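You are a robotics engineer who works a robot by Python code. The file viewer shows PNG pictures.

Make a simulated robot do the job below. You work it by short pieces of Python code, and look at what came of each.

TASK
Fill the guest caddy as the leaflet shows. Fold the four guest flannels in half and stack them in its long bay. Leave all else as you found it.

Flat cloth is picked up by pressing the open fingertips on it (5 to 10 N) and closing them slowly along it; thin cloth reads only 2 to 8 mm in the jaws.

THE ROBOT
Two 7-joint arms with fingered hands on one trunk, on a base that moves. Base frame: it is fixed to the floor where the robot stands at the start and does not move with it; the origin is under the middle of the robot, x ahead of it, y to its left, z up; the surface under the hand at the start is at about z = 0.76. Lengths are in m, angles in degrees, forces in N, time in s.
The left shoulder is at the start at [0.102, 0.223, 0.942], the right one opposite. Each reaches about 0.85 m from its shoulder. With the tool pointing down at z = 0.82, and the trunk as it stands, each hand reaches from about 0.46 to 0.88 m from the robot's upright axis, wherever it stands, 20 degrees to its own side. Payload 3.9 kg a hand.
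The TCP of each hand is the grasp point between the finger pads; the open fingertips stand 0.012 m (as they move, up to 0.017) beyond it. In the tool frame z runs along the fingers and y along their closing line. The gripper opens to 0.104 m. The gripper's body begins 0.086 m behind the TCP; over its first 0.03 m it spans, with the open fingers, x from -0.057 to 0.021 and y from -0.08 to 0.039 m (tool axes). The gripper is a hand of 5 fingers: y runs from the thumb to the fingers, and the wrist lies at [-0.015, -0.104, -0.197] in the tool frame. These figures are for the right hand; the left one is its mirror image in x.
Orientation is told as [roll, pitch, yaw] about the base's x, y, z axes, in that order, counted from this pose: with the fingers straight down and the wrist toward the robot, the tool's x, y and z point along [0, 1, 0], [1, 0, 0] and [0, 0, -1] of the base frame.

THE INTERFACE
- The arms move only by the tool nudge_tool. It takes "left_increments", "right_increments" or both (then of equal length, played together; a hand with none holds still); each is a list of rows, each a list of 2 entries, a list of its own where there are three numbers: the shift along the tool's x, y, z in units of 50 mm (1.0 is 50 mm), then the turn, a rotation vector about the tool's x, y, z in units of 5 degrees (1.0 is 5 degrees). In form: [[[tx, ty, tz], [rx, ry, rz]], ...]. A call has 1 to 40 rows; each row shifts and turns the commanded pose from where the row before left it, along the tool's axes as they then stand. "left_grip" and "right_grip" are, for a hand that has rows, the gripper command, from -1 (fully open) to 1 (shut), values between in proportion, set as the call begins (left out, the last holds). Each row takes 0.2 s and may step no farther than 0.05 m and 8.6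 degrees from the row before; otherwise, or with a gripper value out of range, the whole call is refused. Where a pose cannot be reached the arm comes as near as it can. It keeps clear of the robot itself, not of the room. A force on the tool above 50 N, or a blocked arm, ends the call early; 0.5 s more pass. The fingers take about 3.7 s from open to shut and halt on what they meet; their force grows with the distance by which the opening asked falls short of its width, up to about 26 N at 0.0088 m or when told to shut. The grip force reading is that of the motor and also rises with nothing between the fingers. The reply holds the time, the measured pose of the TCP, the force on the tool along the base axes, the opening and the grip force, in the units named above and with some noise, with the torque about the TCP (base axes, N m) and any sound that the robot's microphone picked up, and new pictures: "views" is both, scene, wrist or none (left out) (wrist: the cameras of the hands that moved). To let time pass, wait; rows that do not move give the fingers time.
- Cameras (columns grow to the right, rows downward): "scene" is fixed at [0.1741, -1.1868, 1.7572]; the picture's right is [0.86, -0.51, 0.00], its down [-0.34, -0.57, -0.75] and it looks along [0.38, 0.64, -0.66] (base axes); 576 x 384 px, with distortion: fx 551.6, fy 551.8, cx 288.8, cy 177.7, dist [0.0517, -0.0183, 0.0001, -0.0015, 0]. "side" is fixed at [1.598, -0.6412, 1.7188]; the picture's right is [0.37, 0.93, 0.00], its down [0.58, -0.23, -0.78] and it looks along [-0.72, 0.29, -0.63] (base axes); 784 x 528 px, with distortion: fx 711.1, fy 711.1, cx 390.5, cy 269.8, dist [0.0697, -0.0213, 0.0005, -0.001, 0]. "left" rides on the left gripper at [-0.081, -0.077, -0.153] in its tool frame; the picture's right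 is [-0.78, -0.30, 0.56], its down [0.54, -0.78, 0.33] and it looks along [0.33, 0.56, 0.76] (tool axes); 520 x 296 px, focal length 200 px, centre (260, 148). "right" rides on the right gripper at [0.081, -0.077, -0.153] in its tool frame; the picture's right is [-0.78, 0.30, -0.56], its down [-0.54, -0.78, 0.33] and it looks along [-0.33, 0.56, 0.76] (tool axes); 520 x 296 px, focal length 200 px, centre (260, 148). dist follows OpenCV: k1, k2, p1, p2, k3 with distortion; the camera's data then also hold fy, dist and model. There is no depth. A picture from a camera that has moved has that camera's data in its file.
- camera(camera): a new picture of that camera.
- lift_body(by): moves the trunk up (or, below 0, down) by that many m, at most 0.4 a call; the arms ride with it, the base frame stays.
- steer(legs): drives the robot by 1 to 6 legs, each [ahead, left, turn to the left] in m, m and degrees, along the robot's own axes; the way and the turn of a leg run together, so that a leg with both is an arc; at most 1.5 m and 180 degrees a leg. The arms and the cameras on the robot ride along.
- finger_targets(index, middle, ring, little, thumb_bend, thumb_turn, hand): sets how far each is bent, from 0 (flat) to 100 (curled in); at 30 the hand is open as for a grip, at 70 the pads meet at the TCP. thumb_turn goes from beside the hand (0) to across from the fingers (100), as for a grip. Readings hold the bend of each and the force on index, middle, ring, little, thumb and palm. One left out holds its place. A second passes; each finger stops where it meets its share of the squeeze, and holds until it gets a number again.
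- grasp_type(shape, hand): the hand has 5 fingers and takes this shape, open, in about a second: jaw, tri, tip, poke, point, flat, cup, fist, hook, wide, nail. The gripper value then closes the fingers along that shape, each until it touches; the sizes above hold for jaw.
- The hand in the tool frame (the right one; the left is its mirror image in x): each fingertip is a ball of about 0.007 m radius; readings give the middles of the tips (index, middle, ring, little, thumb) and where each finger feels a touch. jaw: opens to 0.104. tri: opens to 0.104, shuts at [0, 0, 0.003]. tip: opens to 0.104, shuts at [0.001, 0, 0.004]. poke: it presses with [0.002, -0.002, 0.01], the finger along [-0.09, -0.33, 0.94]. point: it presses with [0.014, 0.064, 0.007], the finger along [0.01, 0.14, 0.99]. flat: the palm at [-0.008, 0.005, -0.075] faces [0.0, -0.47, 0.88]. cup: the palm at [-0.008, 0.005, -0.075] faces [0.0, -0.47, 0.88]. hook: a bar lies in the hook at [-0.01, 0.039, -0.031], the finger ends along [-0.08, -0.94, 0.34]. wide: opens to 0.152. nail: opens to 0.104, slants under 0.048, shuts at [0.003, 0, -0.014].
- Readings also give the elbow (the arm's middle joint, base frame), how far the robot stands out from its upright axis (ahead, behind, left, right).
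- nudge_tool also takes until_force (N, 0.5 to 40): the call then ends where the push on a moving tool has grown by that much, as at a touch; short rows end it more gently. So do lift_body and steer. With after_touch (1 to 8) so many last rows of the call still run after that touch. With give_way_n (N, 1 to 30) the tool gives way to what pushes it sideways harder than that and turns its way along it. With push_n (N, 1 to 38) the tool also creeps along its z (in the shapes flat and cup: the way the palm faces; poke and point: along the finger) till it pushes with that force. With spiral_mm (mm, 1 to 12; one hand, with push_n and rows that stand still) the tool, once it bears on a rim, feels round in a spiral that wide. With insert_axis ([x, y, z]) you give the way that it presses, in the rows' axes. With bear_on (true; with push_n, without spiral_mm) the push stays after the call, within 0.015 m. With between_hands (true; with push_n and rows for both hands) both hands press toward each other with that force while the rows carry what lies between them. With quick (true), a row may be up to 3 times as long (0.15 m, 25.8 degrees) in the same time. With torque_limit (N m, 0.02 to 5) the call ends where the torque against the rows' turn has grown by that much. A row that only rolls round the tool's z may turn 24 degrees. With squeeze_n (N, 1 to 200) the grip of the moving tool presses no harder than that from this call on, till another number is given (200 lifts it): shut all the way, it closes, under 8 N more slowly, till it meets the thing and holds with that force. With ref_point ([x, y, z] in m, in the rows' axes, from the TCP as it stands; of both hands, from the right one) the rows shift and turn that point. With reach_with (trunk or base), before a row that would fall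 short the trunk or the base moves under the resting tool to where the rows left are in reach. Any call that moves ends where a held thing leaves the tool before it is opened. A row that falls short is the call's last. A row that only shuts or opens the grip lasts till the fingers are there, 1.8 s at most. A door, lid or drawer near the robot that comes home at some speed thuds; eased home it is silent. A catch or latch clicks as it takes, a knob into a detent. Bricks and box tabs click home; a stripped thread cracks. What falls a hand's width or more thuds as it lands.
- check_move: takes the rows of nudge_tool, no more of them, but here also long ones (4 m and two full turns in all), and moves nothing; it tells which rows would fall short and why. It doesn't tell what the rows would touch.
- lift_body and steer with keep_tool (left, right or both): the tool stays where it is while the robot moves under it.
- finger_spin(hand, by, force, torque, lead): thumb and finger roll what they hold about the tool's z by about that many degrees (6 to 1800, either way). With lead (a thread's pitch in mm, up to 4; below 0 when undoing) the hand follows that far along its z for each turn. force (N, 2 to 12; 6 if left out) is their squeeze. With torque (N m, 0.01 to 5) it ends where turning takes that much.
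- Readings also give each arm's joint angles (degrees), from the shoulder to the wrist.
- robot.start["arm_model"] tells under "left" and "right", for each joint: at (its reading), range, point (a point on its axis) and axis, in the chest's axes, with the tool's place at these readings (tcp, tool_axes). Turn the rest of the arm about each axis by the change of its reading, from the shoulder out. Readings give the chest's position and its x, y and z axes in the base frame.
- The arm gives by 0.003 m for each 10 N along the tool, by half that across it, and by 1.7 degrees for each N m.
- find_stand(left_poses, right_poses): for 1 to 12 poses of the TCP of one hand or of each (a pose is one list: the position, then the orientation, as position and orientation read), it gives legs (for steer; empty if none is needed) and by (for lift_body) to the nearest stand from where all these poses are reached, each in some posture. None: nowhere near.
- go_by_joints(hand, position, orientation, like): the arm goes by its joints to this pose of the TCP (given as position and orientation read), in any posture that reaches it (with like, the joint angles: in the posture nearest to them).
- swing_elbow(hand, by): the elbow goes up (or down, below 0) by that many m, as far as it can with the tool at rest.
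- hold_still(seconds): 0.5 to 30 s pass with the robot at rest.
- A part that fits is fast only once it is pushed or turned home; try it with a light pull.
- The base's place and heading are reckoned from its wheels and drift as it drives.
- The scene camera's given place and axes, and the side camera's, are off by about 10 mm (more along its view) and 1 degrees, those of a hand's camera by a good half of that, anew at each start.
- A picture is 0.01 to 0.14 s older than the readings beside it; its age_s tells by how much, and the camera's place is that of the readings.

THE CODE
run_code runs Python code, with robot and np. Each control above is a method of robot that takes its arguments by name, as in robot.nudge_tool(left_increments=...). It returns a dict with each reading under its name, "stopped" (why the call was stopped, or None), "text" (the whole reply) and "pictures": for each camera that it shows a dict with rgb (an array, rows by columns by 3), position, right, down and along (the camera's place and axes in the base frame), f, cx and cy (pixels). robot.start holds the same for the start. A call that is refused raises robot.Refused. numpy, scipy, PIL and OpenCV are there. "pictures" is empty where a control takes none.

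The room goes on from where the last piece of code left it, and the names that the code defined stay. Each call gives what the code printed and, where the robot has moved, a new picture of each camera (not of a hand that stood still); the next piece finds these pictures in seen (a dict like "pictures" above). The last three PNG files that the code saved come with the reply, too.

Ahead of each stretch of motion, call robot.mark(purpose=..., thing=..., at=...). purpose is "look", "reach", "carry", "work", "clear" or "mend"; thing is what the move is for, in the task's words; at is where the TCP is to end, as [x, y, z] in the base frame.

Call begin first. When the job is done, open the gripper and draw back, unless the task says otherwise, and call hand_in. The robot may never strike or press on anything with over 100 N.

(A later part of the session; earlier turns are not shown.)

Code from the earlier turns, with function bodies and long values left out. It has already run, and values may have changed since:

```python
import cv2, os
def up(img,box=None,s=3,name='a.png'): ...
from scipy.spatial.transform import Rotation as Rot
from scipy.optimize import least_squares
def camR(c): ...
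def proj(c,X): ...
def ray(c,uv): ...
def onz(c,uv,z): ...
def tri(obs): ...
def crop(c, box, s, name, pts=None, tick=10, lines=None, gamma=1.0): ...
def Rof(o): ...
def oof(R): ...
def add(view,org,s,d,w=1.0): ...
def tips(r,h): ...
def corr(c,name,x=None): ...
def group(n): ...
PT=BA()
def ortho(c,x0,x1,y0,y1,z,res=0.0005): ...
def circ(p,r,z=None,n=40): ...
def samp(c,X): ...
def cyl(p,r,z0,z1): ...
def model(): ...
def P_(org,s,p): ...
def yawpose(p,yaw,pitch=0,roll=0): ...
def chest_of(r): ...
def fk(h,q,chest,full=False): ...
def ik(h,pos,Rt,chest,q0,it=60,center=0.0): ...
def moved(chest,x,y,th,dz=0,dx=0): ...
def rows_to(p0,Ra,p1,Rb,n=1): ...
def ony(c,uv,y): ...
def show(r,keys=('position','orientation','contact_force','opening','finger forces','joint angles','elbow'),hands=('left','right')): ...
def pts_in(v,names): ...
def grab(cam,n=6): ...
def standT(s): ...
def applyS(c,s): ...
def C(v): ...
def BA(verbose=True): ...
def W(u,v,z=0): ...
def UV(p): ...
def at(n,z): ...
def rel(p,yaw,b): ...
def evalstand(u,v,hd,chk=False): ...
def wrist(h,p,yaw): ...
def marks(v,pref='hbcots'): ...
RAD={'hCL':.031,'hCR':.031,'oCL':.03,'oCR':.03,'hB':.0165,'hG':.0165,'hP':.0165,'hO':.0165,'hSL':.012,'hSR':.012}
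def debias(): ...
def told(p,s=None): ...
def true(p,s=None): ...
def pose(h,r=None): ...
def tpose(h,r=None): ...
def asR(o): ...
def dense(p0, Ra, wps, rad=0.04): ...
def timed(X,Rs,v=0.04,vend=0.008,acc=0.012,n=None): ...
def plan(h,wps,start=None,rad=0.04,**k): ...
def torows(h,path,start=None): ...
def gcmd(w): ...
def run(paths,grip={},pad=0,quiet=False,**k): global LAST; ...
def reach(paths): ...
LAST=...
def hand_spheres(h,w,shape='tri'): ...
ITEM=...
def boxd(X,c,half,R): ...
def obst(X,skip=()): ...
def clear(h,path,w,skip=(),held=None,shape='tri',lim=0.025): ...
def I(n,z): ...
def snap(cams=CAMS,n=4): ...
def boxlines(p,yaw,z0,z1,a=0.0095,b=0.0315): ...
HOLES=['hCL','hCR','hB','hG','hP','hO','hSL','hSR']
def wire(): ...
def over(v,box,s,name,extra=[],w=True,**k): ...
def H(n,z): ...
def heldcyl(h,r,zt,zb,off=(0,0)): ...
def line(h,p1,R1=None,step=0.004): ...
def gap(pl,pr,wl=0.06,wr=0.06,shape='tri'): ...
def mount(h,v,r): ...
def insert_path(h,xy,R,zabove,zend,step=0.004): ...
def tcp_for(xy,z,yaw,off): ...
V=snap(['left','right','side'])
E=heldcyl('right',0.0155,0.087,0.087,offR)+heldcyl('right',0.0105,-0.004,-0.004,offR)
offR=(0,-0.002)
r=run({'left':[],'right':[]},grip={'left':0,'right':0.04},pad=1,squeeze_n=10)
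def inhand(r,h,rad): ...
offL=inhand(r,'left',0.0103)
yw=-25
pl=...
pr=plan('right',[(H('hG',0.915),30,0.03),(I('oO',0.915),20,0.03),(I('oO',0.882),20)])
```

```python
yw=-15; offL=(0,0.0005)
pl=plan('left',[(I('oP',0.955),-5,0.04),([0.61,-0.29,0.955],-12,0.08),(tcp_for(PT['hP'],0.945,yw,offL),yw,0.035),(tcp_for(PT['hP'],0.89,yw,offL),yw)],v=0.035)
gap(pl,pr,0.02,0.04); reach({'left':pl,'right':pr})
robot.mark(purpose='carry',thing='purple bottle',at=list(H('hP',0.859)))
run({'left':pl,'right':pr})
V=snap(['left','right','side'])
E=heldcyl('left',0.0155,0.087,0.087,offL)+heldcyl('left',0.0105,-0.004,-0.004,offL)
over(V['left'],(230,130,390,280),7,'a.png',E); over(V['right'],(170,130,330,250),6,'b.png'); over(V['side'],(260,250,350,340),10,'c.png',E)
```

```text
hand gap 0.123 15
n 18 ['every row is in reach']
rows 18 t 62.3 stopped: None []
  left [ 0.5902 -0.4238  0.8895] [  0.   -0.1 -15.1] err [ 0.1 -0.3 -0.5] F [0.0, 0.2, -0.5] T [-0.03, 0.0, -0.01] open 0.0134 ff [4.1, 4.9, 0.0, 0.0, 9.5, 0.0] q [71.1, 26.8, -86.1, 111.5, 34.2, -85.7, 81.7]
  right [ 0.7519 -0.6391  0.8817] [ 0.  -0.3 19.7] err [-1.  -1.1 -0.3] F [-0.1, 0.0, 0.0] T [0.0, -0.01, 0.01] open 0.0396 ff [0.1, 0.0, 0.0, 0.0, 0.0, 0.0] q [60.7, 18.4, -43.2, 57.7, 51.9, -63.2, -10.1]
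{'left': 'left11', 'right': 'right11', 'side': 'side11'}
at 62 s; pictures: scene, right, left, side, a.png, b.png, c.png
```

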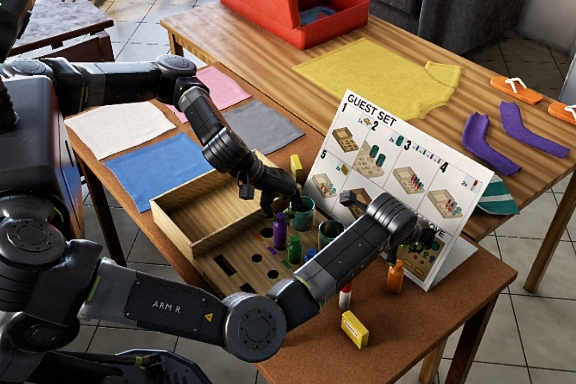

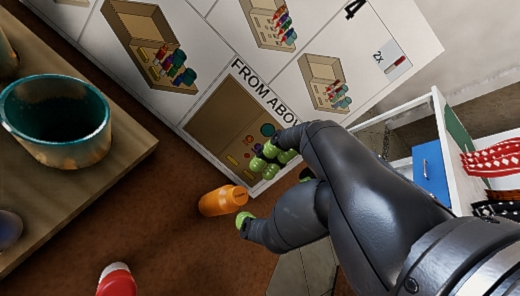

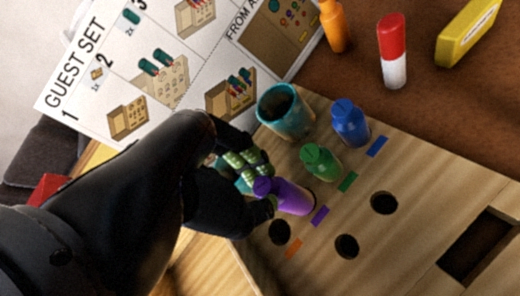

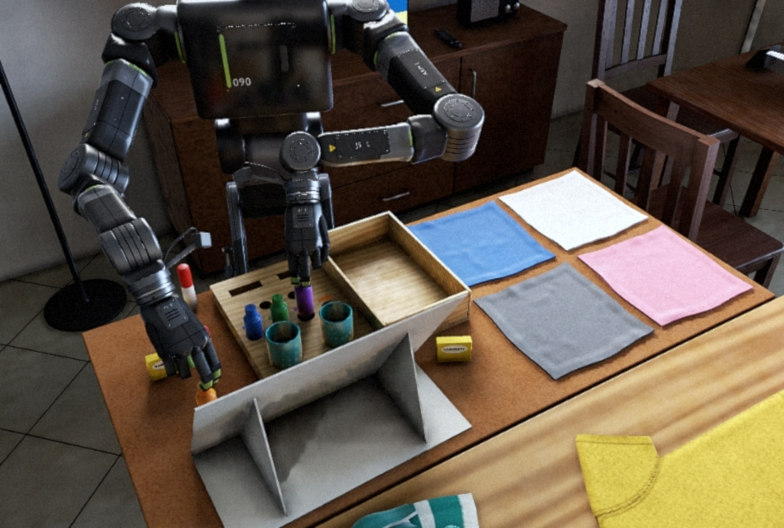

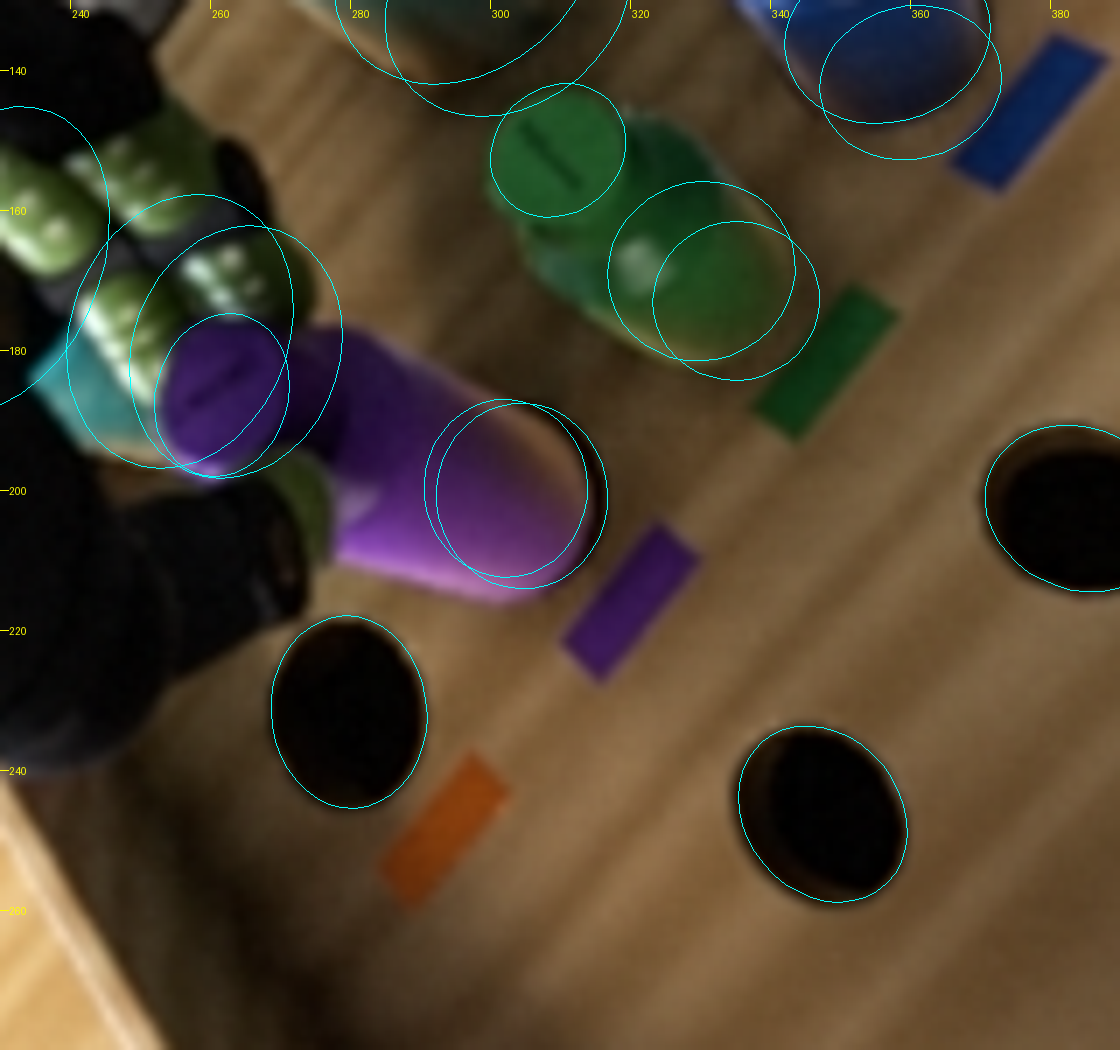

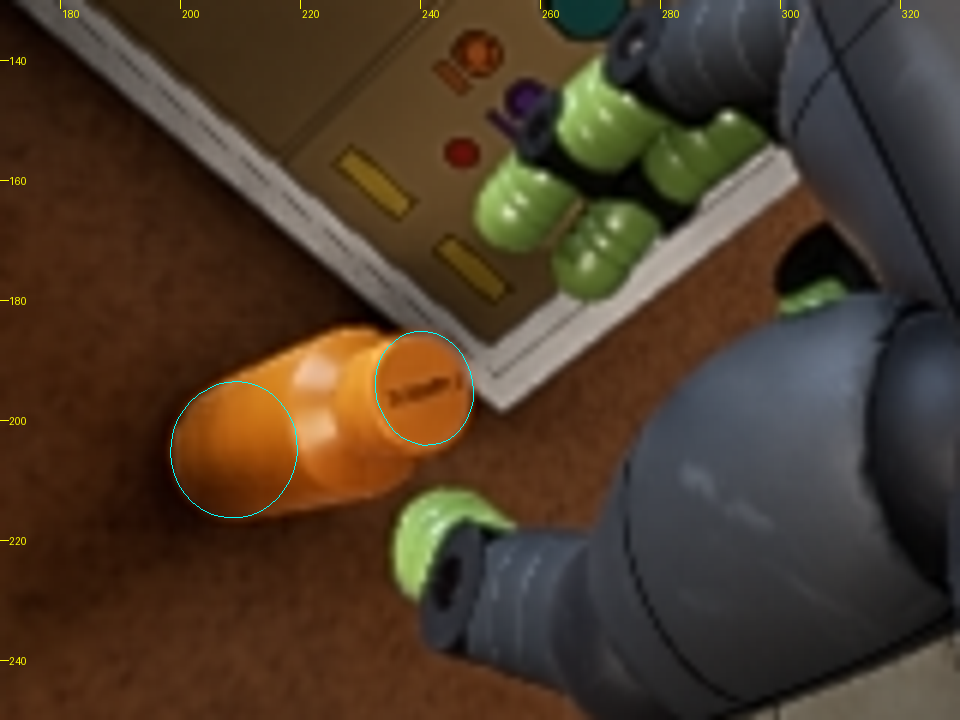

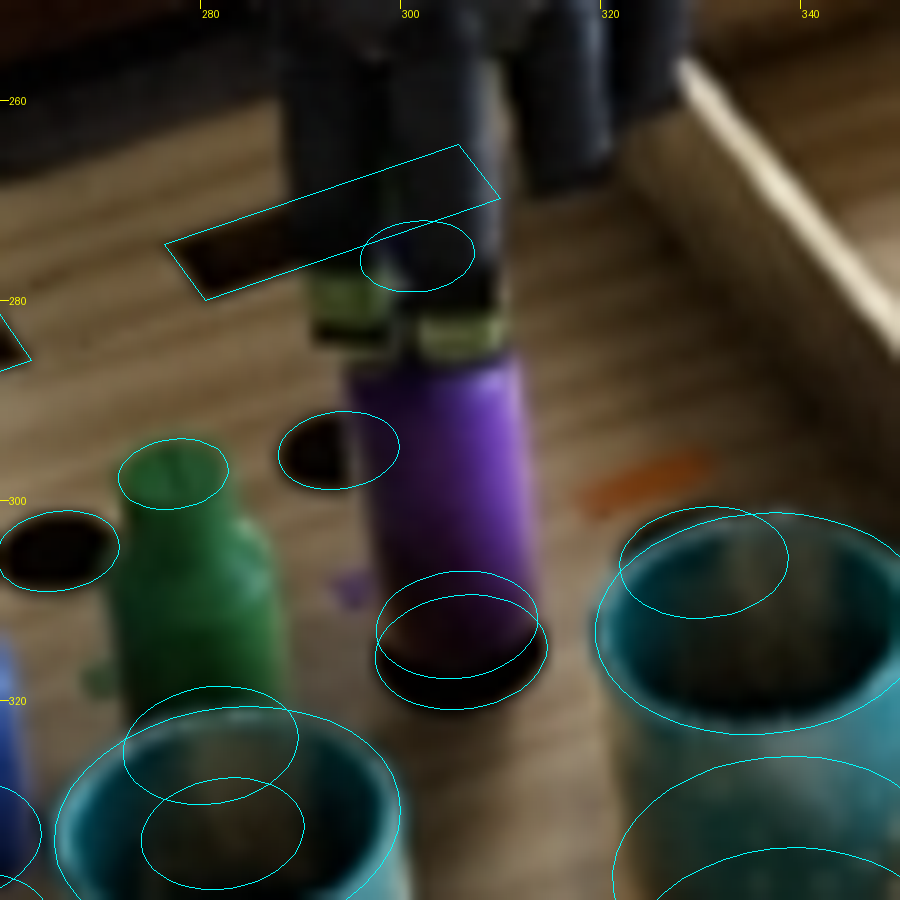

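```python
from scipy.spatial import ConvexHull
def sil(h,c,off,top,r,zb,z0):
    p,R=tpose(h); a=np.linspace(0,2*np.pi,90,endpoint=False); U=[]
    for z in (zb,z0):
        o=np.array(top)+(np.array(off)-np.array(top))*z/zb
        U.append(proj(c,p+np.c_[o[0]+r*np.cos(a),o[1]+r*np.sin(a),np.full(90,z)]@R.T))
    A=np.vstack(U); hv=ConvexHull(A).vertices; Pn=[]
    for i,j in zip(hv,np.roll(hv,-1)):
        if i>=90 and j>=90: continue
        d=A[j]-A[i]; L=np.linalg.norm(d); n=np.array([d[1],-d[0]])/L; k=max(1,int(L/0.7))
        for t in (np.arange(k)+.5)/k: Pn.append(np.r_[A[i]+t*d,n,L/k])
    return np.array(Pn)
def edge_score(img,Pn,d=0.8):
    f=lambda Q:cv2.remap(img,(Q[None,:,0]-.5).astype(np.float32),(Q[None,:,1]-.5).astype(np.float32),cv2.INTER_LINEAR)[0]
    g=np.linalg.norm(f(Pn[:,:2]+d*Pn[:,2:4])-f(Pn[:,:2]-d*Pn[:,2:4]),axis=1)
    return (np.sqrt(g)*Pn[:,4]).sum()/Pn[:,4].sum()
def fit_held(h,v,r,zb,top,z0=0.035,rng=0.005):
    c=C(v); img=cv2.cvtColor(c['rgb'],cv2.COLOR_RGB2LAB).astype(np.float32)*np.float32([0.6,1,1]); best=[]
    for step,rr in((0.001,rng),(0.00025,0.001)):
        c0=np.array(top) if not best else np.array(best[0][1:])
        best=sorted([(edge_score(img,sil(h,c,c0+(dx,dy),top,r,zb,z0)),*(c0+(dx,dy))) for dx in np.arange(-rr,rr+1e-6,step) for dy in np.arange(-rr,rr+1e-6,step)],reverse=True)
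    return np.array(best[0][1:]),best[0][0]
top=(0,0)
for v in (V['left'],V['side']): print(v,fit_held('left',v,0.0157,0.087,top))
off,_=fit_held('left',V['left'],0.0157,0.087,top)
for v,box,s,nm in((V['left'],(260,160,340,230),12,'a.png'),(V['side'],(280,270,330,330),14,'b.png')):
    crop(C(v),box,s,nm,pts=sil('left',C(v),off,top,0.0157,0.087,0.035)[::4,:2],gamma=0.7)
```

```text
left11 (array([ 0.001 , -0.0025]), np.float64(5.041722533196242))
side11 (array([0.0018, 0.006 ]), np.float64(4.640414119682968))
at 62 s; pictures: a.png, b.png
```

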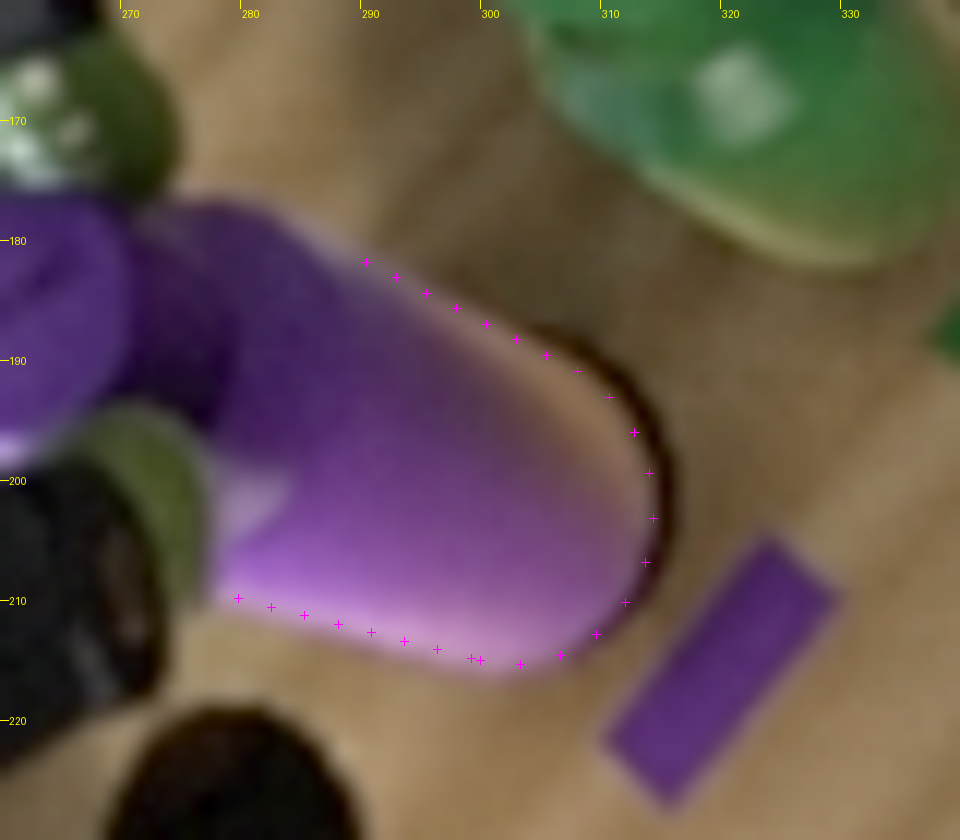

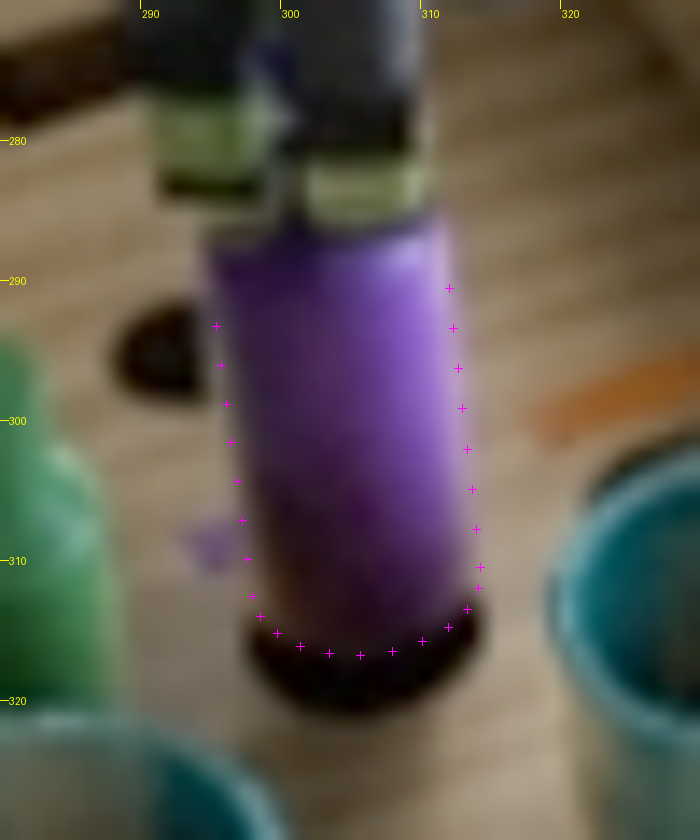

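```python
def upright(xy,yaw,off,top,zb):
    a=np.r_[np.array(off)-np.array(top),zb]; a/=np.linalg.norm(a)
    ax=np.cross(a,[0,0,1]); R=asR(yaw)@Rot.from_rotvec(ax).as_matrix()
    return np.array(xy[:2])-(R@np.r_[off,zb])[:2],R
xy,R=upright(PT['hP'],-15,(0.0011,-0.0027),(0,0),0.087)
pl=insert_path('left',xy,R,0.886,0.851); pl.insert(1,pl[0])
pr=line('right',I('oO',0.849)+[-0.0005,-0.0003,0],20,step=0.0048)
r=run({'right':pr,'left':pl},until_force=2.5)
```

```text
rows 12 t 65.2 stopped: stopped in row 12 (left hand): the force on the tool changed by as much as was asked; the commanded pose now lies on the row's line, as far along as the tool got []
  right [ 0.7526 -0.6371  0.8489] [ 0.  -0.3 19.8] err [ 0.2  1.2 -0.1] F [0.0, 0.3, 0.5] T [-0.06, 0.04, -0.01] open 0.0396 ff [0.0, 0.0, 0.1, 0.0, 0.0, 0.0] q [58.7, 17.0, -43.4, 54.3, 51.5, -59.3, -12.2]
  left [ 0.5904 -0.4232  0.8589] [ -0.9  -1.5 -15. ] err [-0.2  0.5  8.9] F [-0.5, 0.1, 0.8] T [-0.01, -0.02, 0.0] open 0.014 ff [5.4, 5.1, 0.0, 0.0, 10.0, 0.0] q [67.2, 27.4, -87.7, 110.3, 28.4, -82.2, 83.2]
at 65 s; pictures: scene, right, left, side
```

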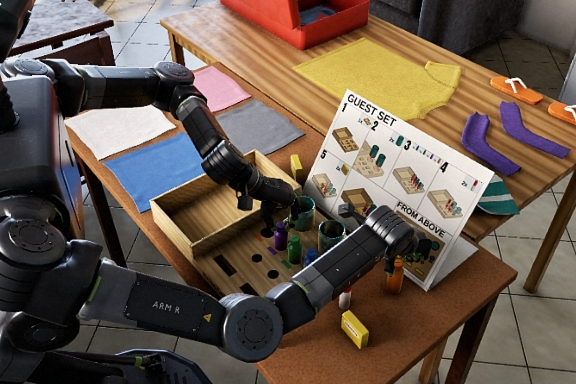

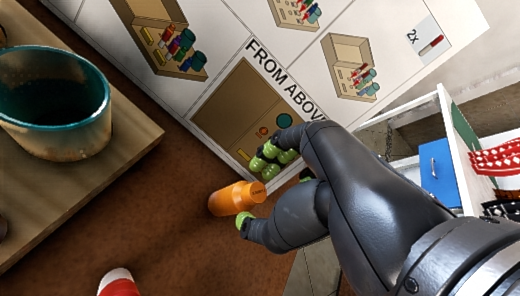

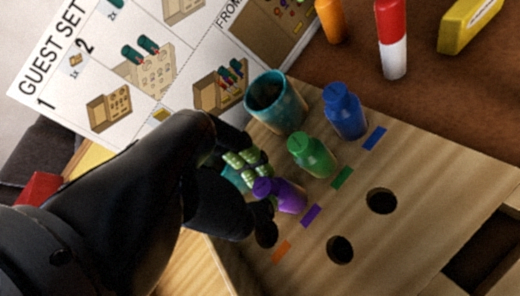

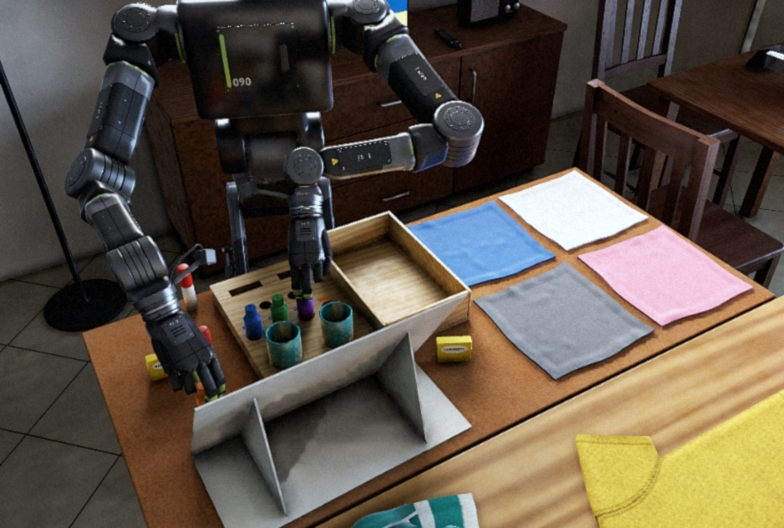

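```python
ITEM['oP']['p']=PT['hP'][:2].copy(); ITEM['oP']['top']=0.863
robot.mark(purpose='clear',thing='purple bottle',at=list(H('hP',0.915)))
r=run({'left':[],'right':[]},grip={'left':0.04,'right':0},pad=1,squeeze_n=10)
offR=inhand(r,'right',0.0103); print(offR,r['right_touch'])
yw=25; ys=ITEM['soapL']['yaw']
pr=plan('right',[(I('oO',0.975),20,0.04),([0.62,-0.5,0.978],23,0.06),(tcp_for(PT['hO'],0.972,yw,offR),yw,0.035),(tcp_for(PT['hO'],0.89,yw,offR),yw)],v=0.035)
pl=plan('left',[(H('hP',0.915),-15,0.03),([0.66,-0.24,0.915],-17,0.05),(I('soapL',0.9),ys,0.03),(I('soapL',0.86),ys)])
clear('right',pr,0.02,skip=('oO',),held=(0.0155,0.087)); clear('left',pl,0.04); gap(pl,pr,0.04,0.02); reach({'left':pl,'right':pr+[(H('hO',0.859),asR(yw))]})
clear('right',[(H('hO',0.859),asR(yw))],0.04); clear('left',[(I('soapL',0.8),asR(ys))],0.04)
```

```text
rows 1 t 67.1 stopped: None []
  left [ 0.5903 -0.4231  0.8586] [ -0.9  -1.5 -15. ] err None F [-0.3, 0.3, 0.2] T [-0.04, -0.03, 0.0] open 0.0402 ff [0.0, 0.0, 0.0, 0.0, 0.0, 0.0] q [67.2, 27.4, -87.8, 110.4, 28.4, -82.2, 83.2]
  right [ 0.7524 -0.6374  0.8488] [ 0.  -0.3 19.7] err None F [0.1, 0.4, 0.1] T [-0.05, 0.02, 0.0] open 0.0124 ff [3.2, 4.2, 0.1, 0.1, 7.6, 0.0] q [58.7, 17.1, -43.4, 54.4, 51.5, -59.3, -12.2]
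[-0.0003 -0.0004] [[0.0063, 0.0073, 0.0038], [-0.0065, 0.0086, 0.0039], None, None, [0.0001, -0.0103, 0.0027]]
right clear {'held-deck': (7, 16), 'held-oP': (16, 12)} of 17
left clear {'leaflet': (25, 11), 'oG': (16, 0), 'oP': (4, 0)} of 13
hand gap 0.085 13
n 18 ['every row is in reach']
right clear {'wallR': (21, 0), 'oCL': (20, 0), 'oP': (23, 0)} of 1
left clear {'table': (21, 0), 'wallF': (23, 0), 'soapL': (9, 0)} of 1
at 67 s; pictures: scene, right, left, side
```

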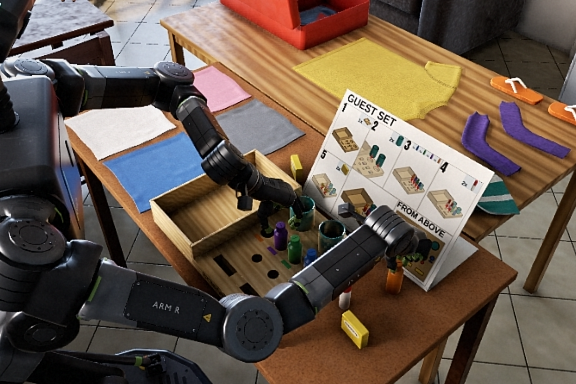

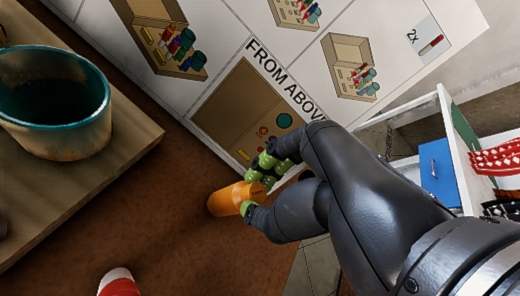

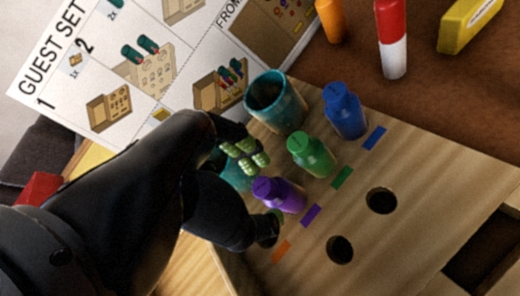

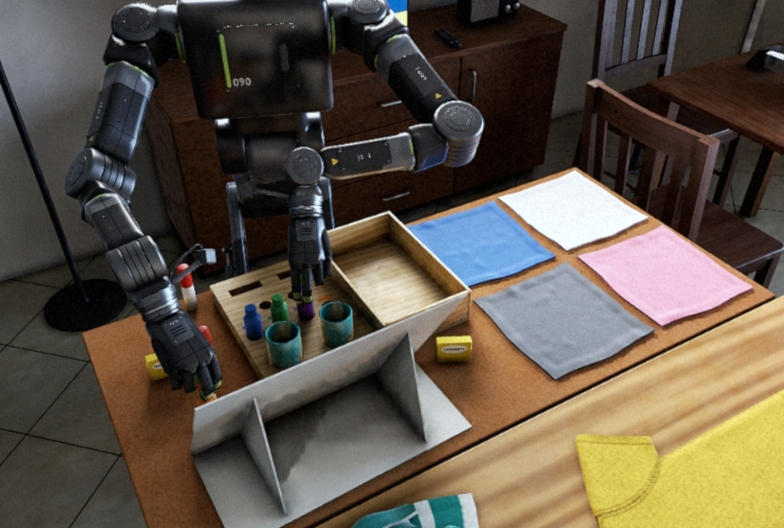

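```python
robot.mark(purpose='carry',thing='orange bottle',at=list(H('hO',0.859)))
run({'left':pl,'right':pr})
V=snap(['left','right','side'])
top=tuple(offR); off,s_=fit_held('right',V['right'],0.0157,0.087,top); print(off,s_)
c=C(V['right'])
crop(c,(150,150,280,260),9,'a.png',pts=sil('right',c,off,top,0.0157,0.087,0.035)[::4,:2],lines=[proj(c,circ(PT[h],RAD[h])) for h in HOLES],gamma=0.8)
over(V['left'],(240,140,380,250),8,'b.png')
```

```text
rows 17 t 71.7 stopped: None []
  left [ 0.7704 -0.1948  0.861 ] [  0.1  -0.2 -18.5] err [0.5 0.4 1. ] F [-0.2, 0.1, 0.0] T [-0.03, -0.03, 0.01] open 0.0402 ff [0.1, 0.0, 0.0, 0.1, 0.0, 0.0] q [69.9, 51.5, -80.9, 84.9, 55.8, -48.9, 36.4]
  right [ 0.5833 -0.3721  0.89  ] [-0.1  0.2 25.1] err [ 0.  -0.3 -0. ] F [-0.1, 0.4, -0.3] T [-0.06, 0.0, -0.02] open 0.01 ff [4.1, 5.4, 0.0, 0.0, 10.3, 0.1] q [49.5, 9.1, -60.5, 101.7, 29.1, -82.7, 32.2]
{'left': 'left12', 'right': 'right12', 'side': 'side12'}
[ 0.0012 -0.0034] 6.623027703506118
at 72 s; pictures: scene, right, left, side, a.png, b.png
```

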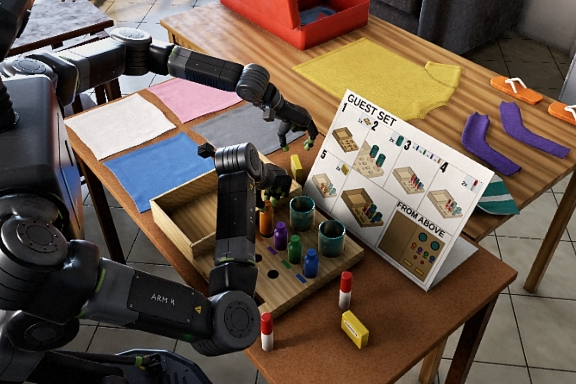

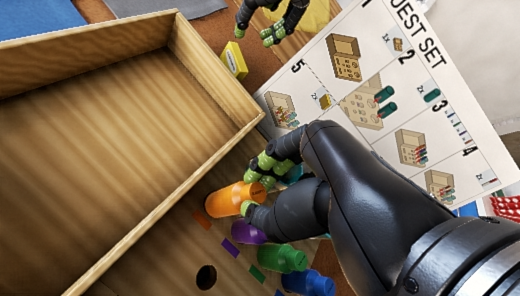

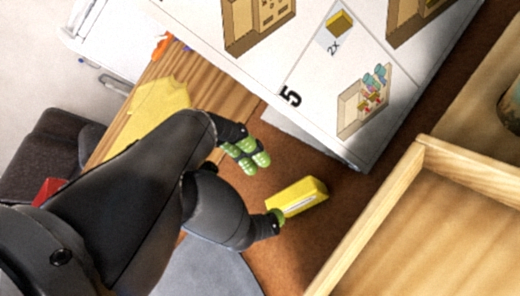

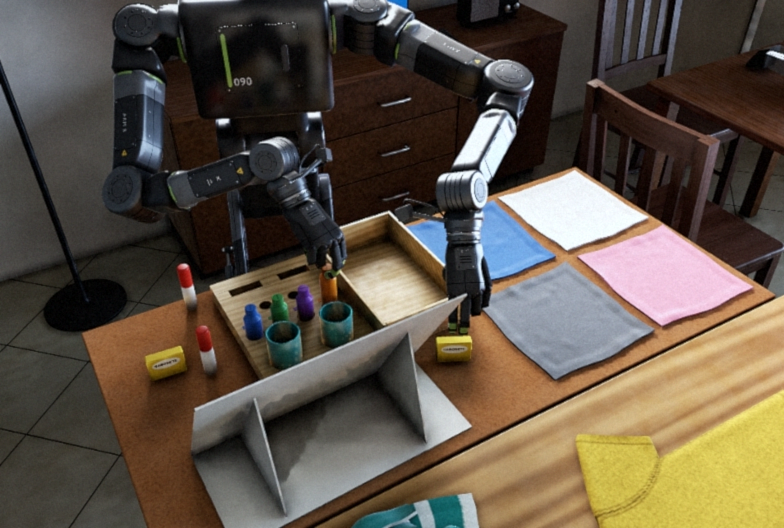

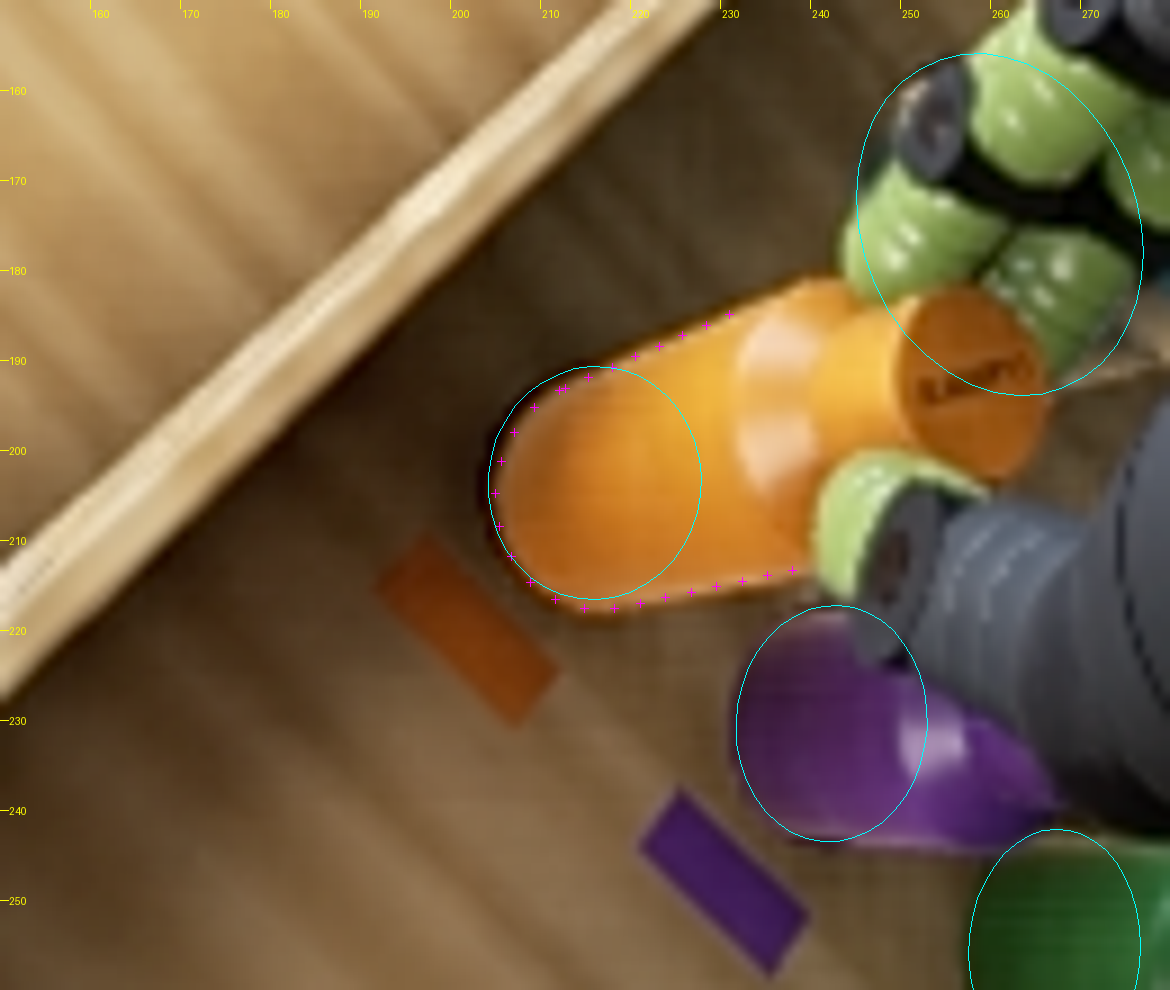

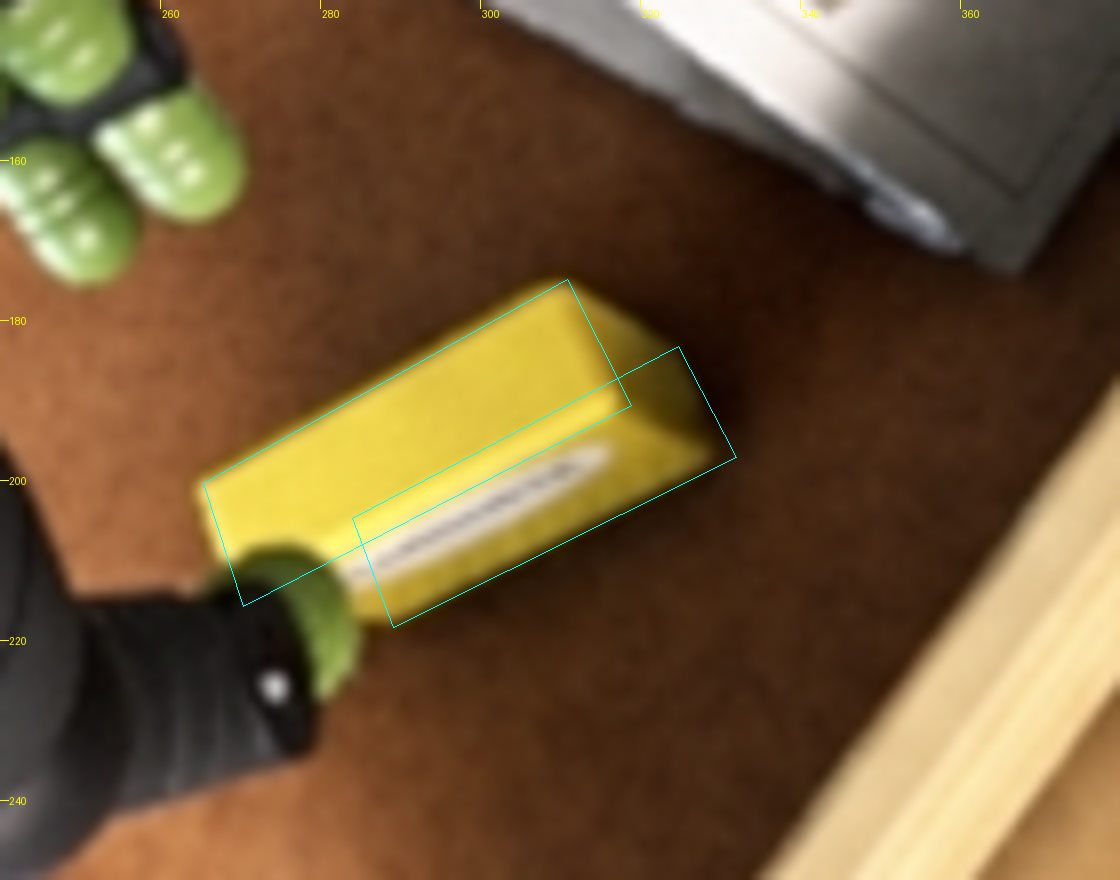

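```python
print(LAST['right_touch'],LAST['right_fingertips'])
xy,R=upright(PT['hO'],25,(0.001,-0.0033),(-0.0003,-0.001),0.087)
pr=insert_path('right',xy,R,0.886,0.851); pr.insert(1,pr[0])
r=run({'right':pr},until_force=2.5)
```

```text
[[0.0055, 0.0069, 0.0041], [-0.0063, 0.0088, 0.0052], None, None, [-0.0004, -0.012, 0.0031]] [[0.0092, 0.0113, 0.0037], [-0.0089, 0.012, 0.0052], [-0.0254, -0.0051, -0.0664], [-0.0376, -0.0055, -0.0707], [-0.0005, -0.0162, 0.0026]]
rows 12 t 74.6 stopped: stopped in row 12 (right hand): the force on the tool changed by as much as was asked; the commanded pose now lies on the row's line, as far along as the tool got []
  right [ 0.584  -0.3709  0.859 ] [-0.8 -1.7 25.1] err [0.2 0.6 9. ] F [0.0, 0.1, 0.0] T [-0.02, 0.03, 0.0] open 0.0112 ff [4.9, 5.4, 0.0, 0.1, 10.5, 0.0] q [46.1, 10.0, -62.4, 100.7, 24.6, -77.4, 32.3]
at 75 s; pictures: scene, right, side
```

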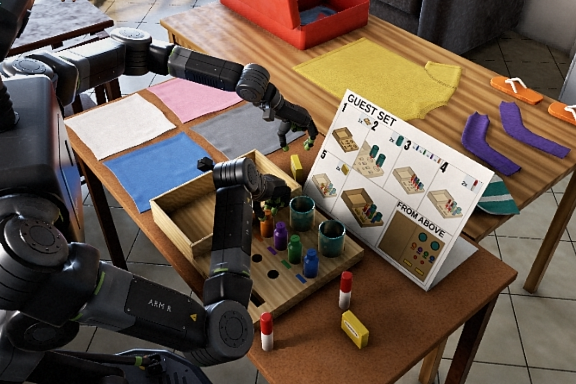

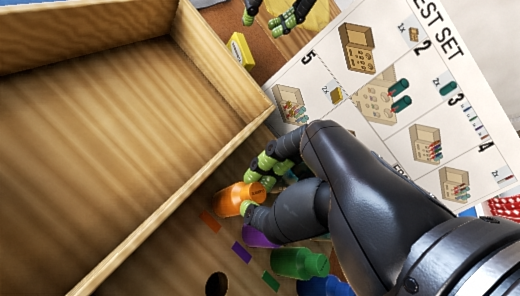

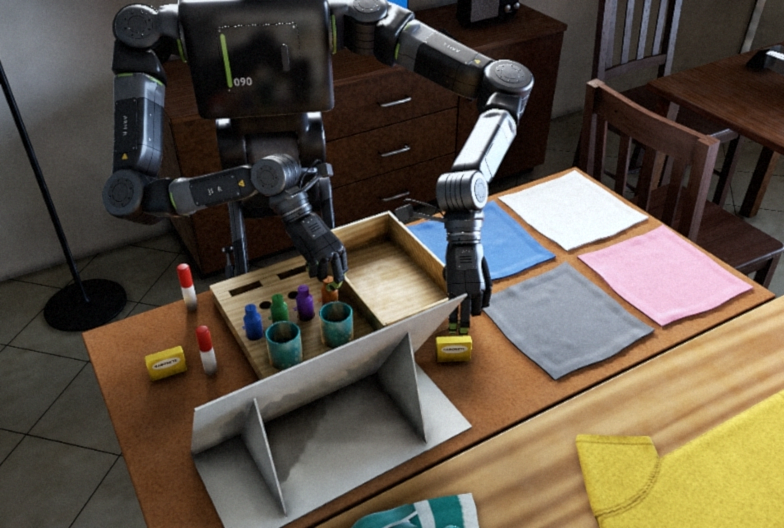

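```python
ITEM['oO']['p']=PT['hO'][:2].copy(); ITEM['oO']['top']=0.863
robot.mark(purpose='clear',thing='orange bottle',at=list(H('hO',0.915)))
r=run({'right':[]},grip={'right':0.04},pad=1)
pr=plan('right',[(H('hO',0.92),25,0.03),(I('oS2',0.925),20,0.03),(I('oS2',0.892),20)])
clear('right',pr,0.04); reach({'right':pr+[(I('oS2',0.855),asR(20))]}); clear('right',[(I('oS2',0.855),asR(20))],0.04)
robot.mark(purpose='reach',thing='red-capped stick',at=list(I('oS2',0.855)))
run({'right':pr})
V=snap(['right']); over(V['right'],(100,100,320,270),5.5,'b.png')
```

```text
rows 1 t 76.3 stopped: None []
  right [ 0.584  -0.3712  0.859 ] [-0.8 -1.7 25.1] err None F [0.0, -0.1, 0.3] T [0.01, 0.02, 0.02] open 0.0392 ff [0.0, 0.1, 0.1, 0.0, 0.0, 0.0] q [46.1, 10.0, -62.4, 100.6, 24.6, -77.3, 32.2]
right clear {'oCL': (24, 0), 'oO': (2, 0), 'oS2': (16, 11)} of 12
n 13 ['every row is in reach']
right clear {'oS2': (8, 0)} of 1
rows 12 t 79.1 stopped: None []
  right [ 0.6334 -0.6177  0.8908] [ 0.2  0.2 19.7] err [-1.1 -0.4 -1.2] F [0.1, 0.1, 0.1] T [-0.02, 0.03, 0.0] open 0.0392 ff [0.0, 0.1, 0.1, 0.0, 0.0, 0.0] q [48.0, 34.0, -44.0, 95.6, 49.3, -71.4, 9.4]
{'right': 'right13'}
at 79 s; pictures: scene, right, side, b.png
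```

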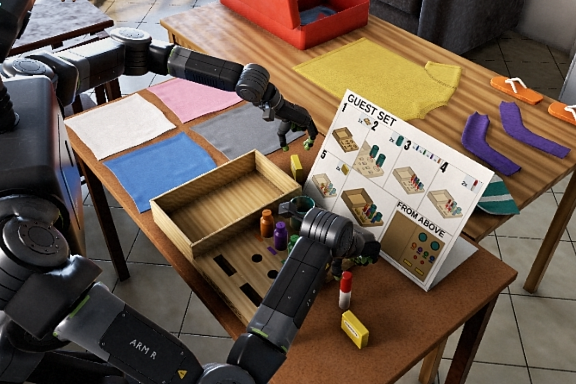

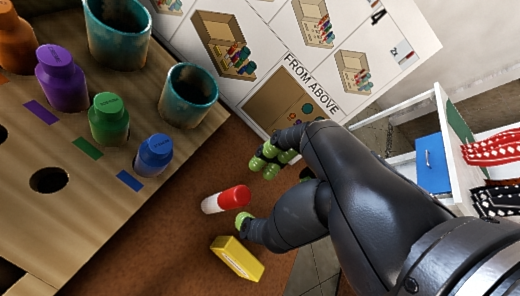

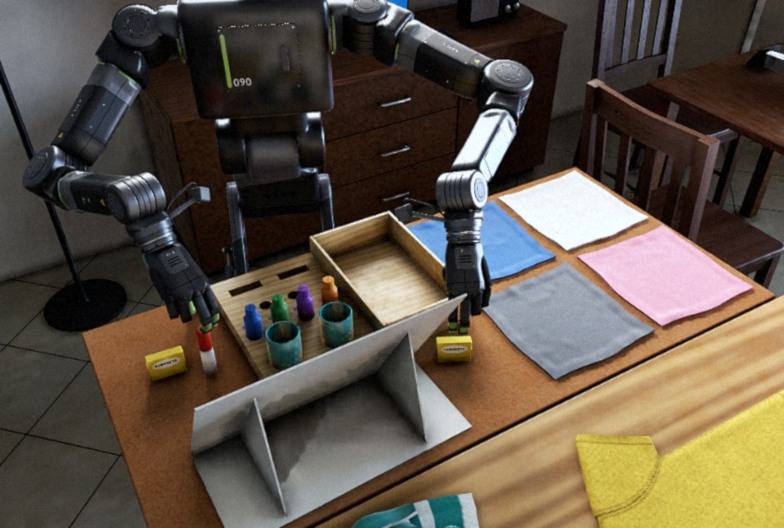

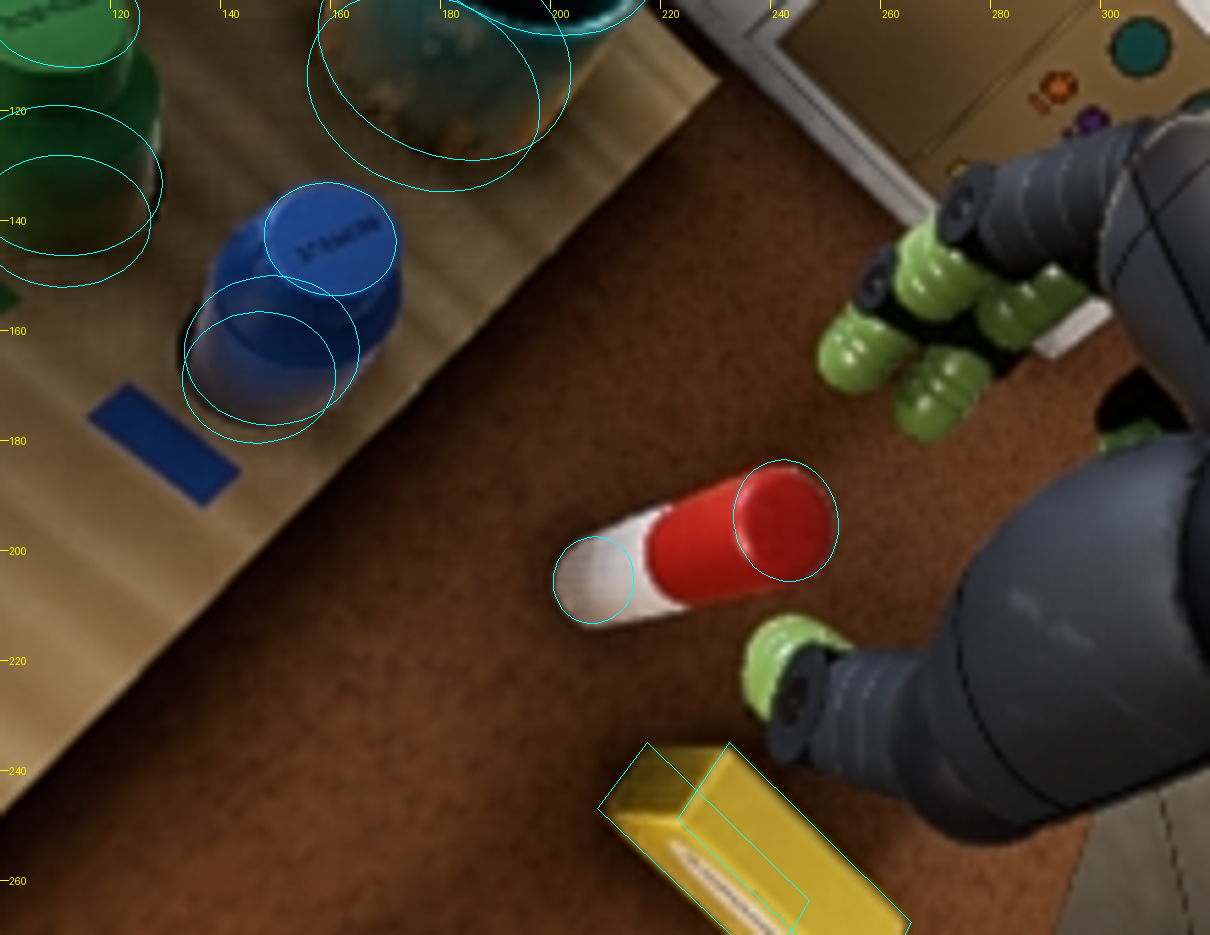

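```python
run({'right':plan('right',[(I('oS2',0.854)+[-0.0005,-0.0003,0],20)])})
r=run({'right':[]},grip={'right':0},pad=1,squeeze_n=10)
offR=inhand(r,'right',0.0113); print(offR,r['right_touch'])
yw=25
pr=plan('right',[(I('oS2',0.935),20,0.04),([0.535,-0.575,0.935],22,0.05),(tcp_for(PT['hSL'],0.93,yw,offR),yw,0.03),(tcp_for(PT['hSL'],0.895,yw,offR),yw)],v=0.03)
clear('right',pr,0.02,skip=('oS2',),held=(0.0115,0.092)); reach({'right':pr+[(H('hSL',0.864),asR(yw))]}); clear('right',[(H('hSL',0.864),asR(yw))],0.04)
```

```text
rows 3 t 80.1 stopped: None []
  right [ 0.6342 -0.6172  0.8547] [-0.3  0.  19.8] err [0.2 0.4 0.7] F [0.1, 0.4, 0.2] T [-0.06, 0.03, 0.0] open 0.0392 ff [0.1, 0.0, 0.0, 0.0, 0.0, 0.1] q [44.8, 33.3, -45.0, 93.2, 46.8, -66.8, 8.2]
rows 1 t 81.8 stopped: None []
  right [ 0.6341 -0.6175  0.855 ] [-0.3  0.  19.7] err None F [0.3, 0.2, 0.3] T [-0.03, 0.05, 0.01] open 0.014 ff [4.2, 3.1, 0.0, 0.1, 7.6, 0.1] q [44.8, 33.4, -45.0, 93.3, 46.8, -66.8, 8.2]
[-0.0001  0.0001] [[0.006, 0.0097, 0.0051], [-0.0046, 0.0108, 0.0036], None, None, [-0.0002, -0.0112, 0.0025]]
right clear {'held-deck': (7, 13)} of 14
n 15 ['every row is in reach']
right clear {'oO': (25, 0), 'oP': (11, 0)} of 1
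at 82 s; pictures: scene, right, side
```

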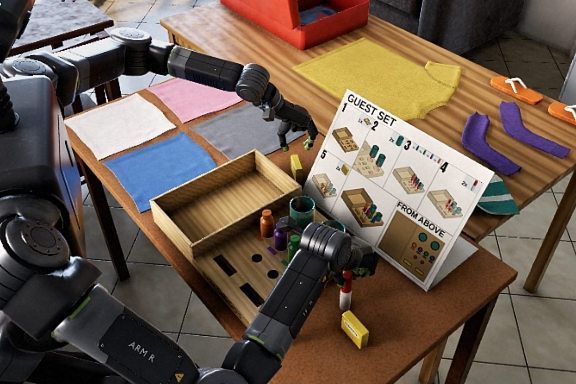

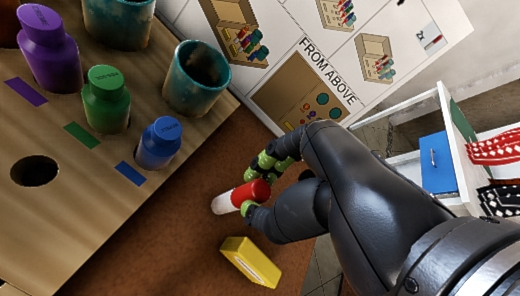

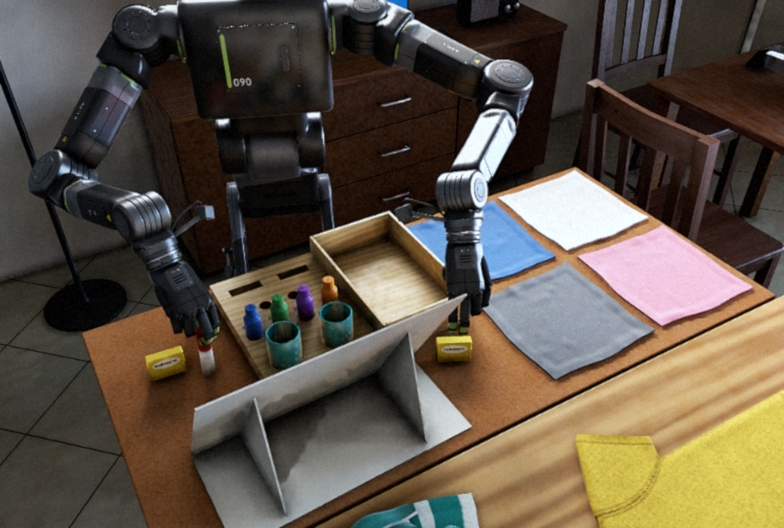

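```python
yw=30
pr=plan('right',[(I('oS2',0.935),20,0.04),([0.535,-0.575,0.935],25,0.05),(tcp_for(PT['hSL'],0.93,yw,offR),yw,0.03),(tcp_for(PT['hSL'],0.896,yw,offR),yw)],v=0.03)
robot.mark(purpose='carry',thing='red-capped stick',at=list(H('hSL',0.865)))
run({'right':pr})
V=snap(['right','side'])
top=inhand(LAST,'right',0.0113); off,s_=fit_held('right',V['right'],0.0113,0.093,tuple(top)); print(top,off,s_)
c=C(V['right'])
crop(c,(170,160,280,260),10,'a.png',pts=sil('right',c,off,top,0.0113,0.093,0.035)[::4,:2],lines=[proj(c,circ(PT[h],RAD[h])) for h in HOLES],gamma=0.8)
c=C(V['side']); crop(c,(260,250,330,320),12,'b.png',pts=sil('right',c,off,top,0.0113,0.093,0.035)[::4,:2],lines=[proj(c,circ(PT[h],RAD[h])) for h in HOLES],gamma=0.8)
```

```text
rows 14 t 85.0 stopped: None []
  right [ 0.5221 -0.4301  0.8956] [-0.1 -0.3 30.2] err [-1.2 -0.5 -0.4] F [0.4, 0.3, 0.1] T [-0.06, 0.07, 0.01] open 0.014 ff [5.4, 3.7, 0.1, 0.0, 10.2, 0.1] q [43.8, 22.0, -56.6, 118.8, 34.2, -84.3, 28.2]
{'right': 'right14', 'side': 'side14'}
[-0.0001 -0.0001] [-0.0019 -0.0014] 7.0446172911628295
at 85 s; pictures: scene, right, side, a.png, b.png
```

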